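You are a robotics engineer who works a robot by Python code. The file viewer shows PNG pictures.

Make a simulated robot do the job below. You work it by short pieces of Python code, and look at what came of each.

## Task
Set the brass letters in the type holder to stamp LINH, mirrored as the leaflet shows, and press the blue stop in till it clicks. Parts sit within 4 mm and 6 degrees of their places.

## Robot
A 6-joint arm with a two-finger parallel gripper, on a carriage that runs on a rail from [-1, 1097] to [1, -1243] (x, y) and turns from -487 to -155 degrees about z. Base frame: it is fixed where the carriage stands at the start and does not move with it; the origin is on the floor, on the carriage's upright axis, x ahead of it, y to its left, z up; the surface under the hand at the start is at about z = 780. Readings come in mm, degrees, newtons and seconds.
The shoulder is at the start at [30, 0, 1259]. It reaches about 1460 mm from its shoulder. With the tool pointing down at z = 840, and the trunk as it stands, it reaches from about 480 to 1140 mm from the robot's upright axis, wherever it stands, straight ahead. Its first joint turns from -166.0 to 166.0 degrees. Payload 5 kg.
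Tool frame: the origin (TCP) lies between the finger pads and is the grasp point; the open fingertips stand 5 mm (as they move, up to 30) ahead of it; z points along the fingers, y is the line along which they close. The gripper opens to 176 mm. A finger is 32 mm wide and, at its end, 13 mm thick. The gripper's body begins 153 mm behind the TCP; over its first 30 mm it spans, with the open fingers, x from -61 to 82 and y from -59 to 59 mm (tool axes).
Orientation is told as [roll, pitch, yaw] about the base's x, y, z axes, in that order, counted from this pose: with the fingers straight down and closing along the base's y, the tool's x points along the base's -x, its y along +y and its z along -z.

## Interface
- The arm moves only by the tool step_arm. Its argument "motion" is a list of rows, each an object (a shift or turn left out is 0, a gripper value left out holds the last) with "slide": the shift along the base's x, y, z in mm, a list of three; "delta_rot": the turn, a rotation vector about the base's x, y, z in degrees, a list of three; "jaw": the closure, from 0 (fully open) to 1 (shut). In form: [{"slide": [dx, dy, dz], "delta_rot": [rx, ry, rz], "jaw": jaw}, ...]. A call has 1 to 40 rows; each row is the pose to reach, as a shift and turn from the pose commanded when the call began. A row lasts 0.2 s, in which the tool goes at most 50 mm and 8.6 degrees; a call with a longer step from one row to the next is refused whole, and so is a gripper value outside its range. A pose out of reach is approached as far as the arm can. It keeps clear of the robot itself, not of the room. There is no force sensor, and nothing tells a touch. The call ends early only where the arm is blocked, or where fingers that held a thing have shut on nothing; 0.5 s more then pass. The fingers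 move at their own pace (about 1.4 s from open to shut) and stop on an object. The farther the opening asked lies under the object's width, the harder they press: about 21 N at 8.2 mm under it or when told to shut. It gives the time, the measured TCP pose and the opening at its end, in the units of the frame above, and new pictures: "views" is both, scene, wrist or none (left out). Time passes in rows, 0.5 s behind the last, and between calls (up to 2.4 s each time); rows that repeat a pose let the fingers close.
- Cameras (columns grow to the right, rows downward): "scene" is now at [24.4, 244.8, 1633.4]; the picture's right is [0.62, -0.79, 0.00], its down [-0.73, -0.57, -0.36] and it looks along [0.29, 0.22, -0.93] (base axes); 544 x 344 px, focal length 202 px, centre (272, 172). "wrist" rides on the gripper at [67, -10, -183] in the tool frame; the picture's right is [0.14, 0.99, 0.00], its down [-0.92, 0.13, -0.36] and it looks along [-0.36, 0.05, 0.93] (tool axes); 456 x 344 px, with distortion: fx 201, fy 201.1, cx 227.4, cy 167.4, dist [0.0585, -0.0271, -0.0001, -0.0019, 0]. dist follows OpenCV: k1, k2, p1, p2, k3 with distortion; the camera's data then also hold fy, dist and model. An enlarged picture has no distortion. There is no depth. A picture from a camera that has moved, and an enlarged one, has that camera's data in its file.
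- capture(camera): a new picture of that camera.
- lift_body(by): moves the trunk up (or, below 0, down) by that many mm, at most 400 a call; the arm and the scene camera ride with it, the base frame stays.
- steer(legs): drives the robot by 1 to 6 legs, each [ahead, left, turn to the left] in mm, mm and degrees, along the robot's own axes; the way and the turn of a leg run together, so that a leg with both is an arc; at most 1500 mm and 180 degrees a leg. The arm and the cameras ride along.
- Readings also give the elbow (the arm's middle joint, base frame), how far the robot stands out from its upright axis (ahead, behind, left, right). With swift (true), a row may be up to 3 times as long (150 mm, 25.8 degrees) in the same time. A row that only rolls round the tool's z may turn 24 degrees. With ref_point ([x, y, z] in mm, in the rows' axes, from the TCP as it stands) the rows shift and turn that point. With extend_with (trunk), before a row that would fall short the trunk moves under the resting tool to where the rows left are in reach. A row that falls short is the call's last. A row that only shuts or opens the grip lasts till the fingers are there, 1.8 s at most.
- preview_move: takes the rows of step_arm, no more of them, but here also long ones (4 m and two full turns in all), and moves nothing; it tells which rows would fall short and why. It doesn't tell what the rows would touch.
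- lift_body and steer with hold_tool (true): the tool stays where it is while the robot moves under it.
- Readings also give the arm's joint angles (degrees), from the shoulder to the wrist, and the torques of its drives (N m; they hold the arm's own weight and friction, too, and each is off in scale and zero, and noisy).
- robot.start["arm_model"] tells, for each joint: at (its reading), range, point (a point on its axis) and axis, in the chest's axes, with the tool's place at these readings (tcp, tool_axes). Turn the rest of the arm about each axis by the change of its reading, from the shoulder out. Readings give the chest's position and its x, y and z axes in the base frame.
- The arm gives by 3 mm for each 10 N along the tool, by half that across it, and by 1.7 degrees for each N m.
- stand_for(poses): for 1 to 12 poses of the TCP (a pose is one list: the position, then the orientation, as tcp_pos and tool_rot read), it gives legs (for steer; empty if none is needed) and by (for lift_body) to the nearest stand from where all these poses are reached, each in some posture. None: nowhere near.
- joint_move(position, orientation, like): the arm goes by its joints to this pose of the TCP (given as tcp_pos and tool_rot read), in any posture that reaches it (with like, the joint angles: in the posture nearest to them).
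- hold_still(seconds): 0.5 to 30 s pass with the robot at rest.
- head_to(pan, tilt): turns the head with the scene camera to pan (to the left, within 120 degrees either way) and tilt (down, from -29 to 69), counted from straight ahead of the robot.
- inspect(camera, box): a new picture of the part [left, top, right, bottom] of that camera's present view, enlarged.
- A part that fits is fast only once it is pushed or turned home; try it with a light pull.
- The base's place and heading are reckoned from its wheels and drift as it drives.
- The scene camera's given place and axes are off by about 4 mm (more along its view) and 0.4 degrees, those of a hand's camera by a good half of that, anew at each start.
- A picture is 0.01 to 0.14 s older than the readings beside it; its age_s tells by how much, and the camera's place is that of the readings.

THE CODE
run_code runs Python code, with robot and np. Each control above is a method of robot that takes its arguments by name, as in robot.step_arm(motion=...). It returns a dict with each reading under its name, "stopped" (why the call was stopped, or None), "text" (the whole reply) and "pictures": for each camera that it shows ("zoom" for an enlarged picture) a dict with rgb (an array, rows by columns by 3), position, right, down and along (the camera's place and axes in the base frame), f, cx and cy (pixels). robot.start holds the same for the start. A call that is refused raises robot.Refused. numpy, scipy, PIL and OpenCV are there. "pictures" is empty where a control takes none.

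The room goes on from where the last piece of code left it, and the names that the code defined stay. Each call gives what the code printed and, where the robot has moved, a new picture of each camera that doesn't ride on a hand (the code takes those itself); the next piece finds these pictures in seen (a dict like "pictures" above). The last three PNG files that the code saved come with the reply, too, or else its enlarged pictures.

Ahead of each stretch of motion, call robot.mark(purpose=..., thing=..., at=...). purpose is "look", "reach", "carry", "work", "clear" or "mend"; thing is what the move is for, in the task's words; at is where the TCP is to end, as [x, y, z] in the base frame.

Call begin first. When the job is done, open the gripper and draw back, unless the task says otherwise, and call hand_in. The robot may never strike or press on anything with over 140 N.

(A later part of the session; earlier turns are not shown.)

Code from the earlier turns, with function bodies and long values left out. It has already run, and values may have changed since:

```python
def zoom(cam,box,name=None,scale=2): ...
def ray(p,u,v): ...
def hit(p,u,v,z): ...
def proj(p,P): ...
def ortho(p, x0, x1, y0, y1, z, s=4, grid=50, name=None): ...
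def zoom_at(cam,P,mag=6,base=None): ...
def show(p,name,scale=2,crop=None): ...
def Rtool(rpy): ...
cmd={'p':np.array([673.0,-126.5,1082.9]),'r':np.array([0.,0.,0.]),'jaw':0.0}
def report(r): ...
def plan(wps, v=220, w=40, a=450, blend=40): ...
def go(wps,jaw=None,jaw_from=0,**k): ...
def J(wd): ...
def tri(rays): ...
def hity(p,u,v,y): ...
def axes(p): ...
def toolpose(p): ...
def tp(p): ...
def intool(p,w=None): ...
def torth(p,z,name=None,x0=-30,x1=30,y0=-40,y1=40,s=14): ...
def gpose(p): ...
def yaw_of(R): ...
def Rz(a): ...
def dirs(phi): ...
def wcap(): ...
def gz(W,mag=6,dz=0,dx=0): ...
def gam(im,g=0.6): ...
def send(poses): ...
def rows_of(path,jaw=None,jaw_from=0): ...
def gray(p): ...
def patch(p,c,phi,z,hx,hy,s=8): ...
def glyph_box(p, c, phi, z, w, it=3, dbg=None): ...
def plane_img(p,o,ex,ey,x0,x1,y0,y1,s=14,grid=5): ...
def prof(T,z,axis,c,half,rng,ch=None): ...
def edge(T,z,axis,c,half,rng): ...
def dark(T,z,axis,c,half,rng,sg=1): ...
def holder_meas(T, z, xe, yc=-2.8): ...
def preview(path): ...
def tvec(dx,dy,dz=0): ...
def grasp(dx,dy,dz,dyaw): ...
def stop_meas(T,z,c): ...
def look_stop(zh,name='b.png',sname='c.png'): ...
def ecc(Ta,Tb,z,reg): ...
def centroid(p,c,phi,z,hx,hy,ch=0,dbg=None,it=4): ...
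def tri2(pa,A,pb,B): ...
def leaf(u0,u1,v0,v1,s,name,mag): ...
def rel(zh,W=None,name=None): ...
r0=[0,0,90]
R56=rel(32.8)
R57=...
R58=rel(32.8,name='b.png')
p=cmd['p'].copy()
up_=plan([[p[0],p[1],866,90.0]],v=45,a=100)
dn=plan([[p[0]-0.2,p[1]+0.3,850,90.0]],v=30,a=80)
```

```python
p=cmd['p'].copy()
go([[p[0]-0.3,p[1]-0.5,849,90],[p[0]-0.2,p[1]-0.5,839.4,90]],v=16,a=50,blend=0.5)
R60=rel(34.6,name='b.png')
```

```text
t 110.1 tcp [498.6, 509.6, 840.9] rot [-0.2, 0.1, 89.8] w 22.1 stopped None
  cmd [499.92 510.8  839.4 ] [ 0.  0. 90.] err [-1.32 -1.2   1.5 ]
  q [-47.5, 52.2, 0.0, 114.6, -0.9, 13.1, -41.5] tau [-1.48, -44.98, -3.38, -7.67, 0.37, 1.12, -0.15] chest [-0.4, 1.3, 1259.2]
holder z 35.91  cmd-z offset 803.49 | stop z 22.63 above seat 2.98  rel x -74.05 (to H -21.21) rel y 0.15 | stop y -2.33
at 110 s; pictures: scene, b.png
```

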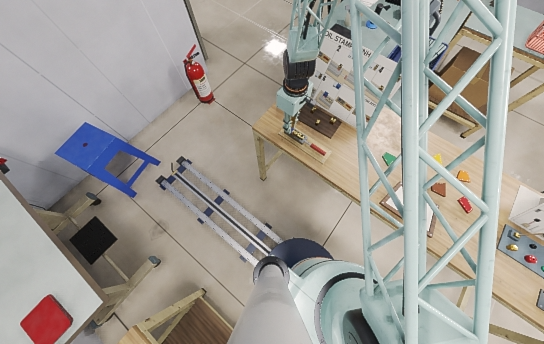

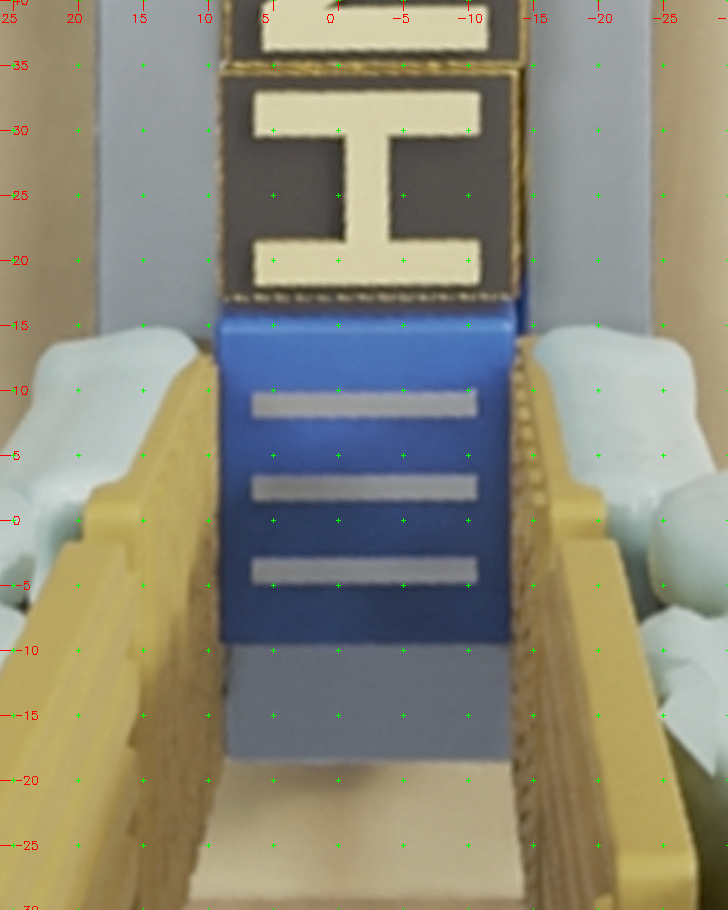

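```python
p=cmd['p'].copy()
send([(p+d,r0,None) for d in ([0.1,0.1,-0.7],[0.1,0.2,-2],[0.1,0.2,-3.4],[0.1,0.2,-4.6],[0.1,0.2,-5.1])])
R61=rel(33,name='b.png')
```

```text
t 111.3 tcp [499.6, 509.7, 838.8] rot [-0.2, -0.1, 89.9] w 22.1 stopped None
  cmd [500.02 511.   834.3 ] [ 0.  0. 90.] err [-0.42 -1.3   4.5 ]
  q [-47.4, 52.5, 0.0, 114.5, -0.4, 12.9, -42.1] tau [-1.23, -41.84, -2.88, -4.98, -1.22, 1.45, 0.57] chest [-0.3, 1.0, 1259.3]
holder z 33.09  cmd-z offset 801.21 | stop z 22.68 above seat 0.12  rel x -74.50 (to H -21.73) rel y -0.27 | stop y -2.35
at 111 s; pictures: scene, b.png
```

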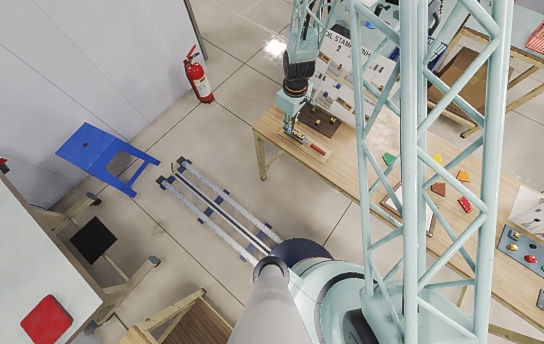

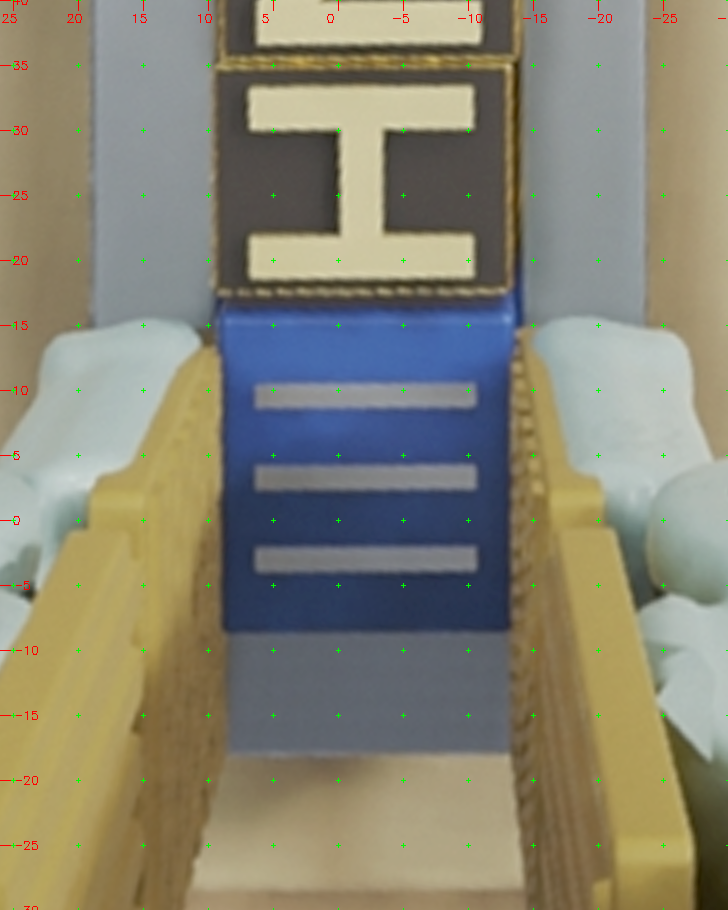

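```python
p=cmd['p'].copy()
send([([p[0],p[1],z],r0,None) for z in (835.2,836.5,837.7,838.5,839.0)])
R62=rel(33,name='b.png')
ecc(R61['T'],R62['T'],20.8,(20,42,-13,8)); ecc(R61['T'],R62['T'],22.7,(-2,15,-11.5,7))
```

```text
t 112.4 tcp [499.6, 509.9, 838.7] rot [-0.2, 0.0, 89.9] w 22.1 stopped None
  cmd [500.02 511.   839.  ] [ 0.  0. 90.] err [-0.42 -1.1  -0.3 ]
  q [-47.5, 52.5, 0.0, 114.4, -1.1, 13.1, -41.4] tau [-1.01, -49.43, -3.96, -8.15, 1.88, 0.82, -1.06] chest [-0.3, 1.6, 1259.1]
holder z 33.00  cmd-z offset 806.00 | stop z 22.75 above seat -0.05  rel x -74.56 (to H -21.80) rel y -0.29 | stop y -2.33
ecc 0.9965  dx 0.04 dy 0.03  closer by 0.03 mm
ecc 0.9993  dx 0.00 dy 0.01  closer by 0.00 mm
at 112 s; pictures: scene, b.png
```

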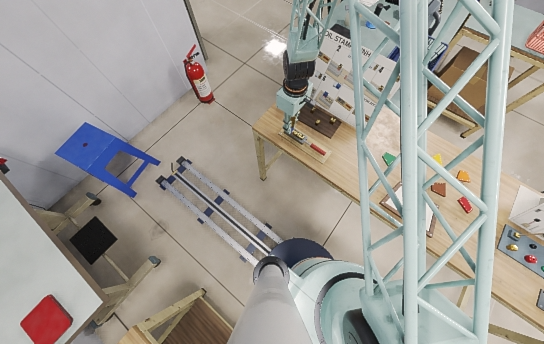

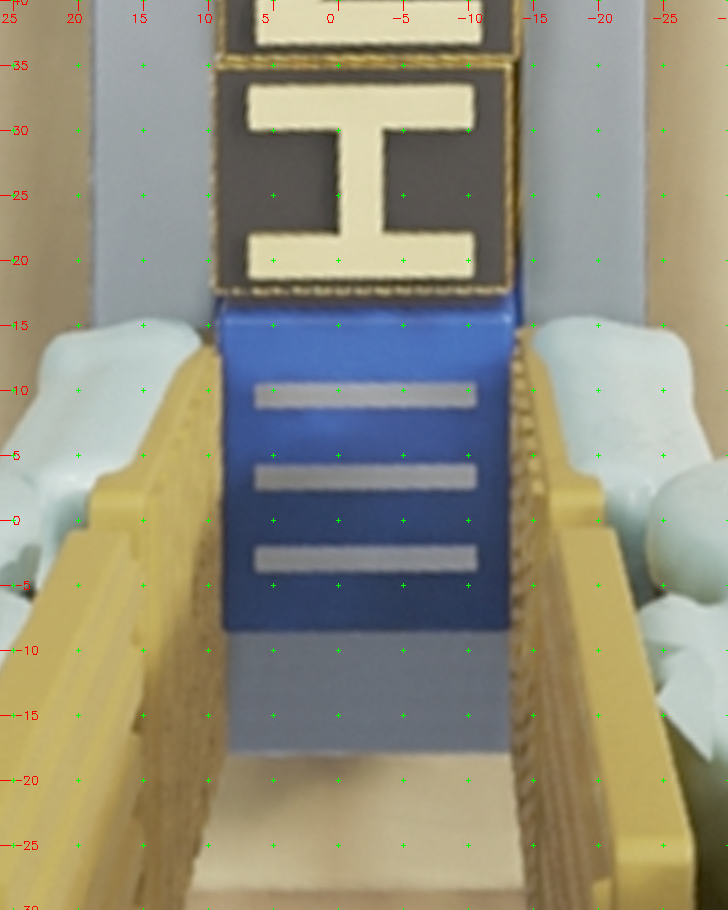

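```python
p=cmd['p'].copy()
robot.mark(purpose='clear',thing='blue stop',at=[float(p[0]),float(p[1]),960.0])
send([([p[0],p[1],838.2],r0,None),([p[0],p[1],837.7],r0,None),([p[0],p[1],837.7],r0,J(34))])
R63=rel(33,name='b.png')
ecc(R56['T'],R63['T'],20.8,(20,42,-13,8)); ecc(R56['T'],R63['T'],22.7,(-2,15,-11.5,7))
```

```text
t 113.4 tcp [501.8, 510.6, 839.5] rot [-0.2, 0.0, 89.9] w 34.0 stopped None
  cmd [500.02 511.   837.7 ] [ 0.  0. 90.] err [ 1.78 -0.4   1.8 ]
  q [-47.5, 52.5, 0.0, 114.3, -1.0, 13.2, -41.4] tau [-1.54, -47.78, -3.59, -9.04, 0.05, 0.67, -0.11] chest [-0.3, 1.2, 1259.2]
holder z 33.06  cmd-z offset 804.64 | stop z 22.92 above seat -0.16  rel x -74.69 (to H -21.91) rel y -0.23 | stop y -1.44
ecc 0.9975  dx -0.06 dy 1.23  closer by -0.16 mm
ecc 0.9801  dx -0.08 dy 1.19  closer by -0.40 mm
at 113 s; pictures: scene, b.png
```

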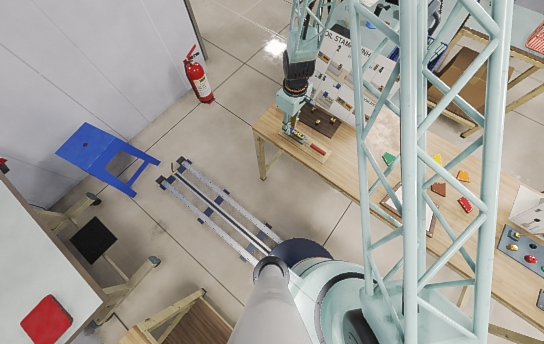

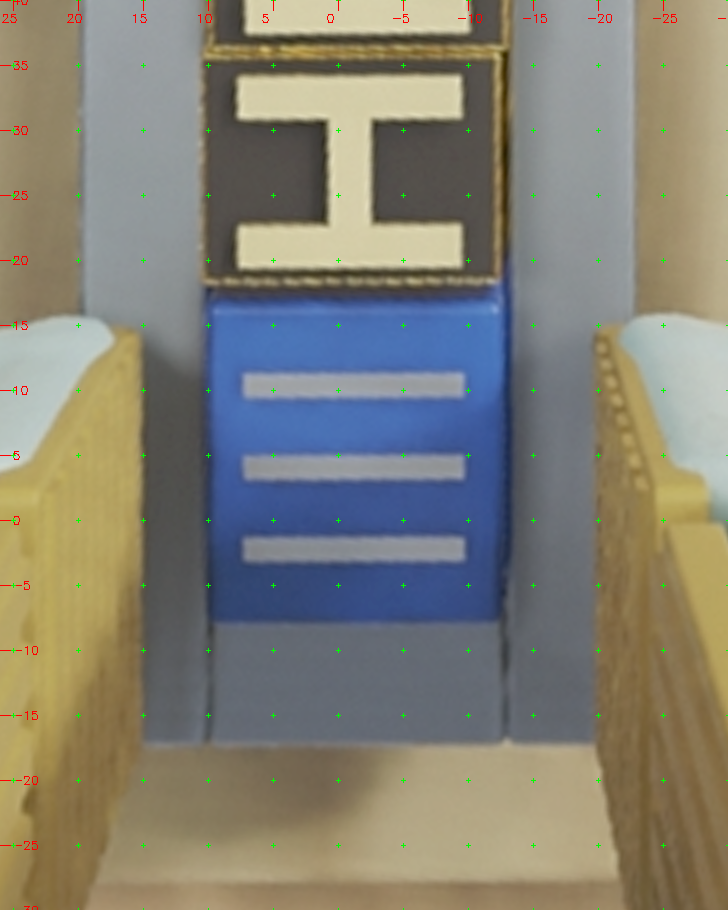

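```python
p=cmd['p'].copy()
go([[p[0],p[1],970,90.0]],jaw=0.0,jaw_from=4,v=90,a=130)
W64=wcap()
Z=zoom_at('wrist',[501,470,812],mag=3,base=W64); ortho(Z,465,540,395,545,816,s=7,grid=10,name='a.png')
SF=zoom('scene',[262,90,362,170]); show(SF,'b.png')
SF2=zoom_at('scene',[495,470,805],mag=10); show(SF2,'c.png')
```

```text
t 116.1 tcp [499.1, 510.1, 971.1] rot [-0.1, -0.1, 90.0] w 176.3 stopped None
  cmd [500.02 511.   970.  ] [ 0.  0. 90.] err [-0.92 -0.9   1.1 ]
  q [-47.4, 41.4, 0.0, 115.1, -0.2, 23.5, -42.4] tau [-1.05, -43.22, -3.03, -13.13, -0.06, 0.77, -0.04] chest [-0.5, 1.2, 1259.2]
  G [500.2  510.52 940.6 ] rpy [-0.01, -0.0, 89.92] G-cmd [  0.18  -0.48 -29.4 ]
at 116 s; pictures: scene, a.png, b.png, c.png
```

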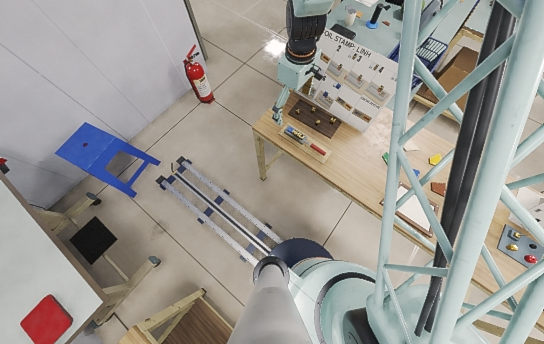

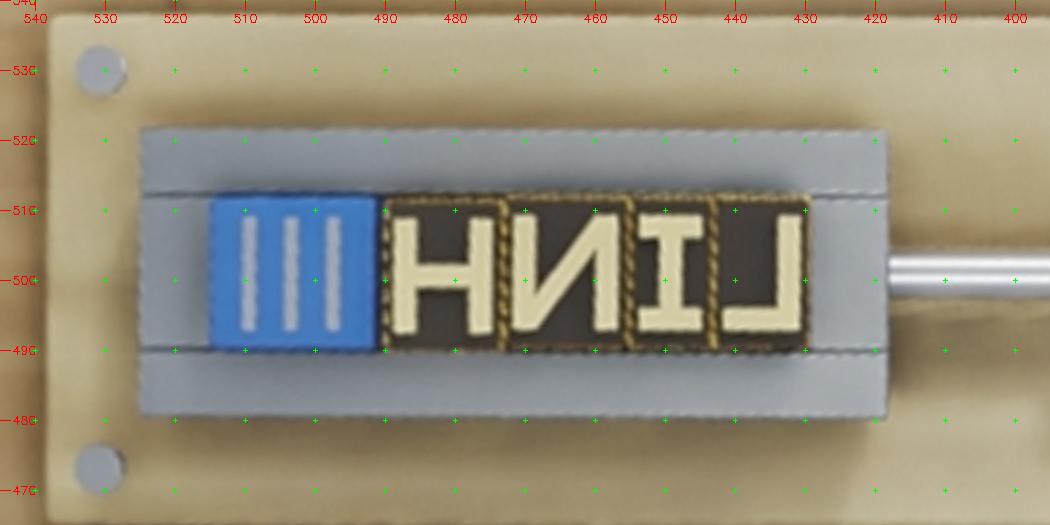

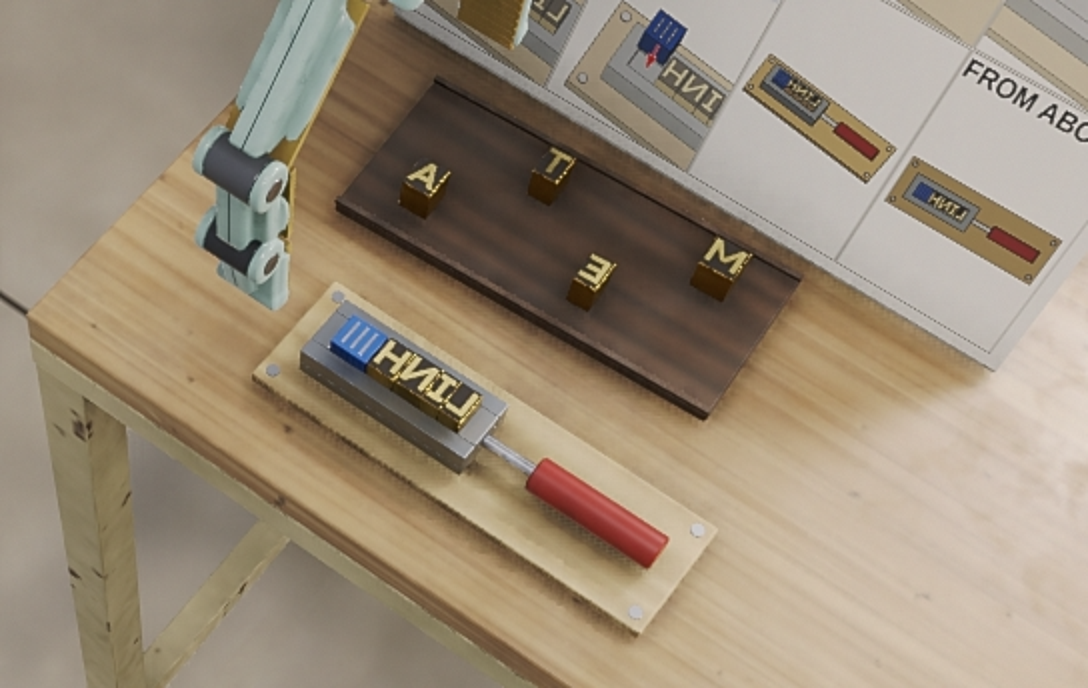

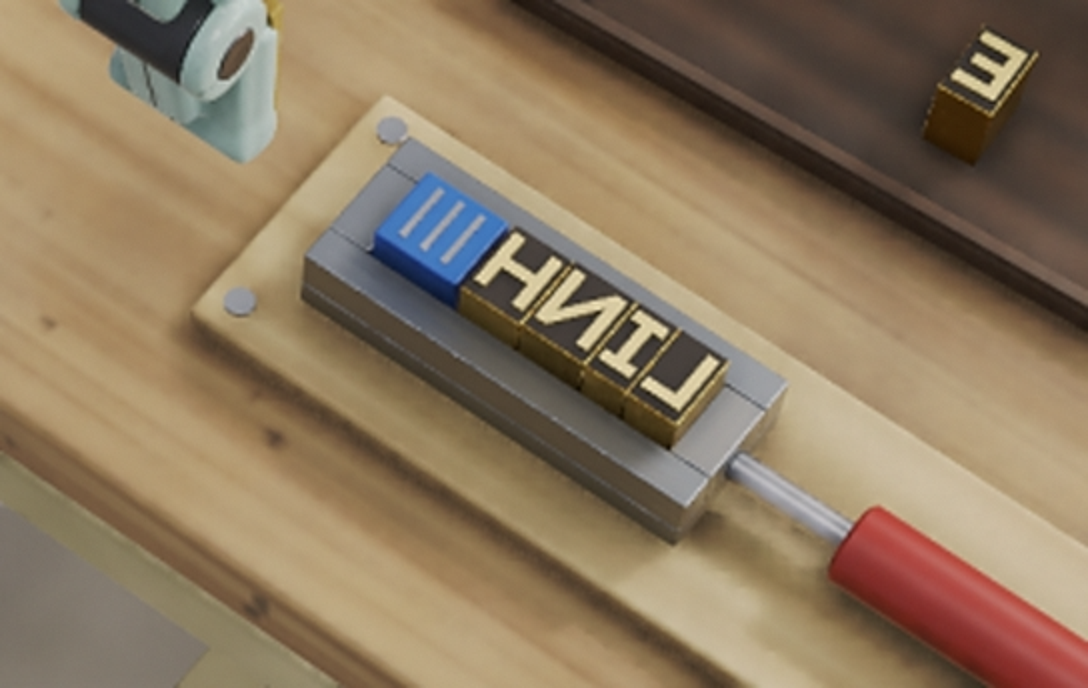

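Request:
hand_in()

```text
Handed in.
```

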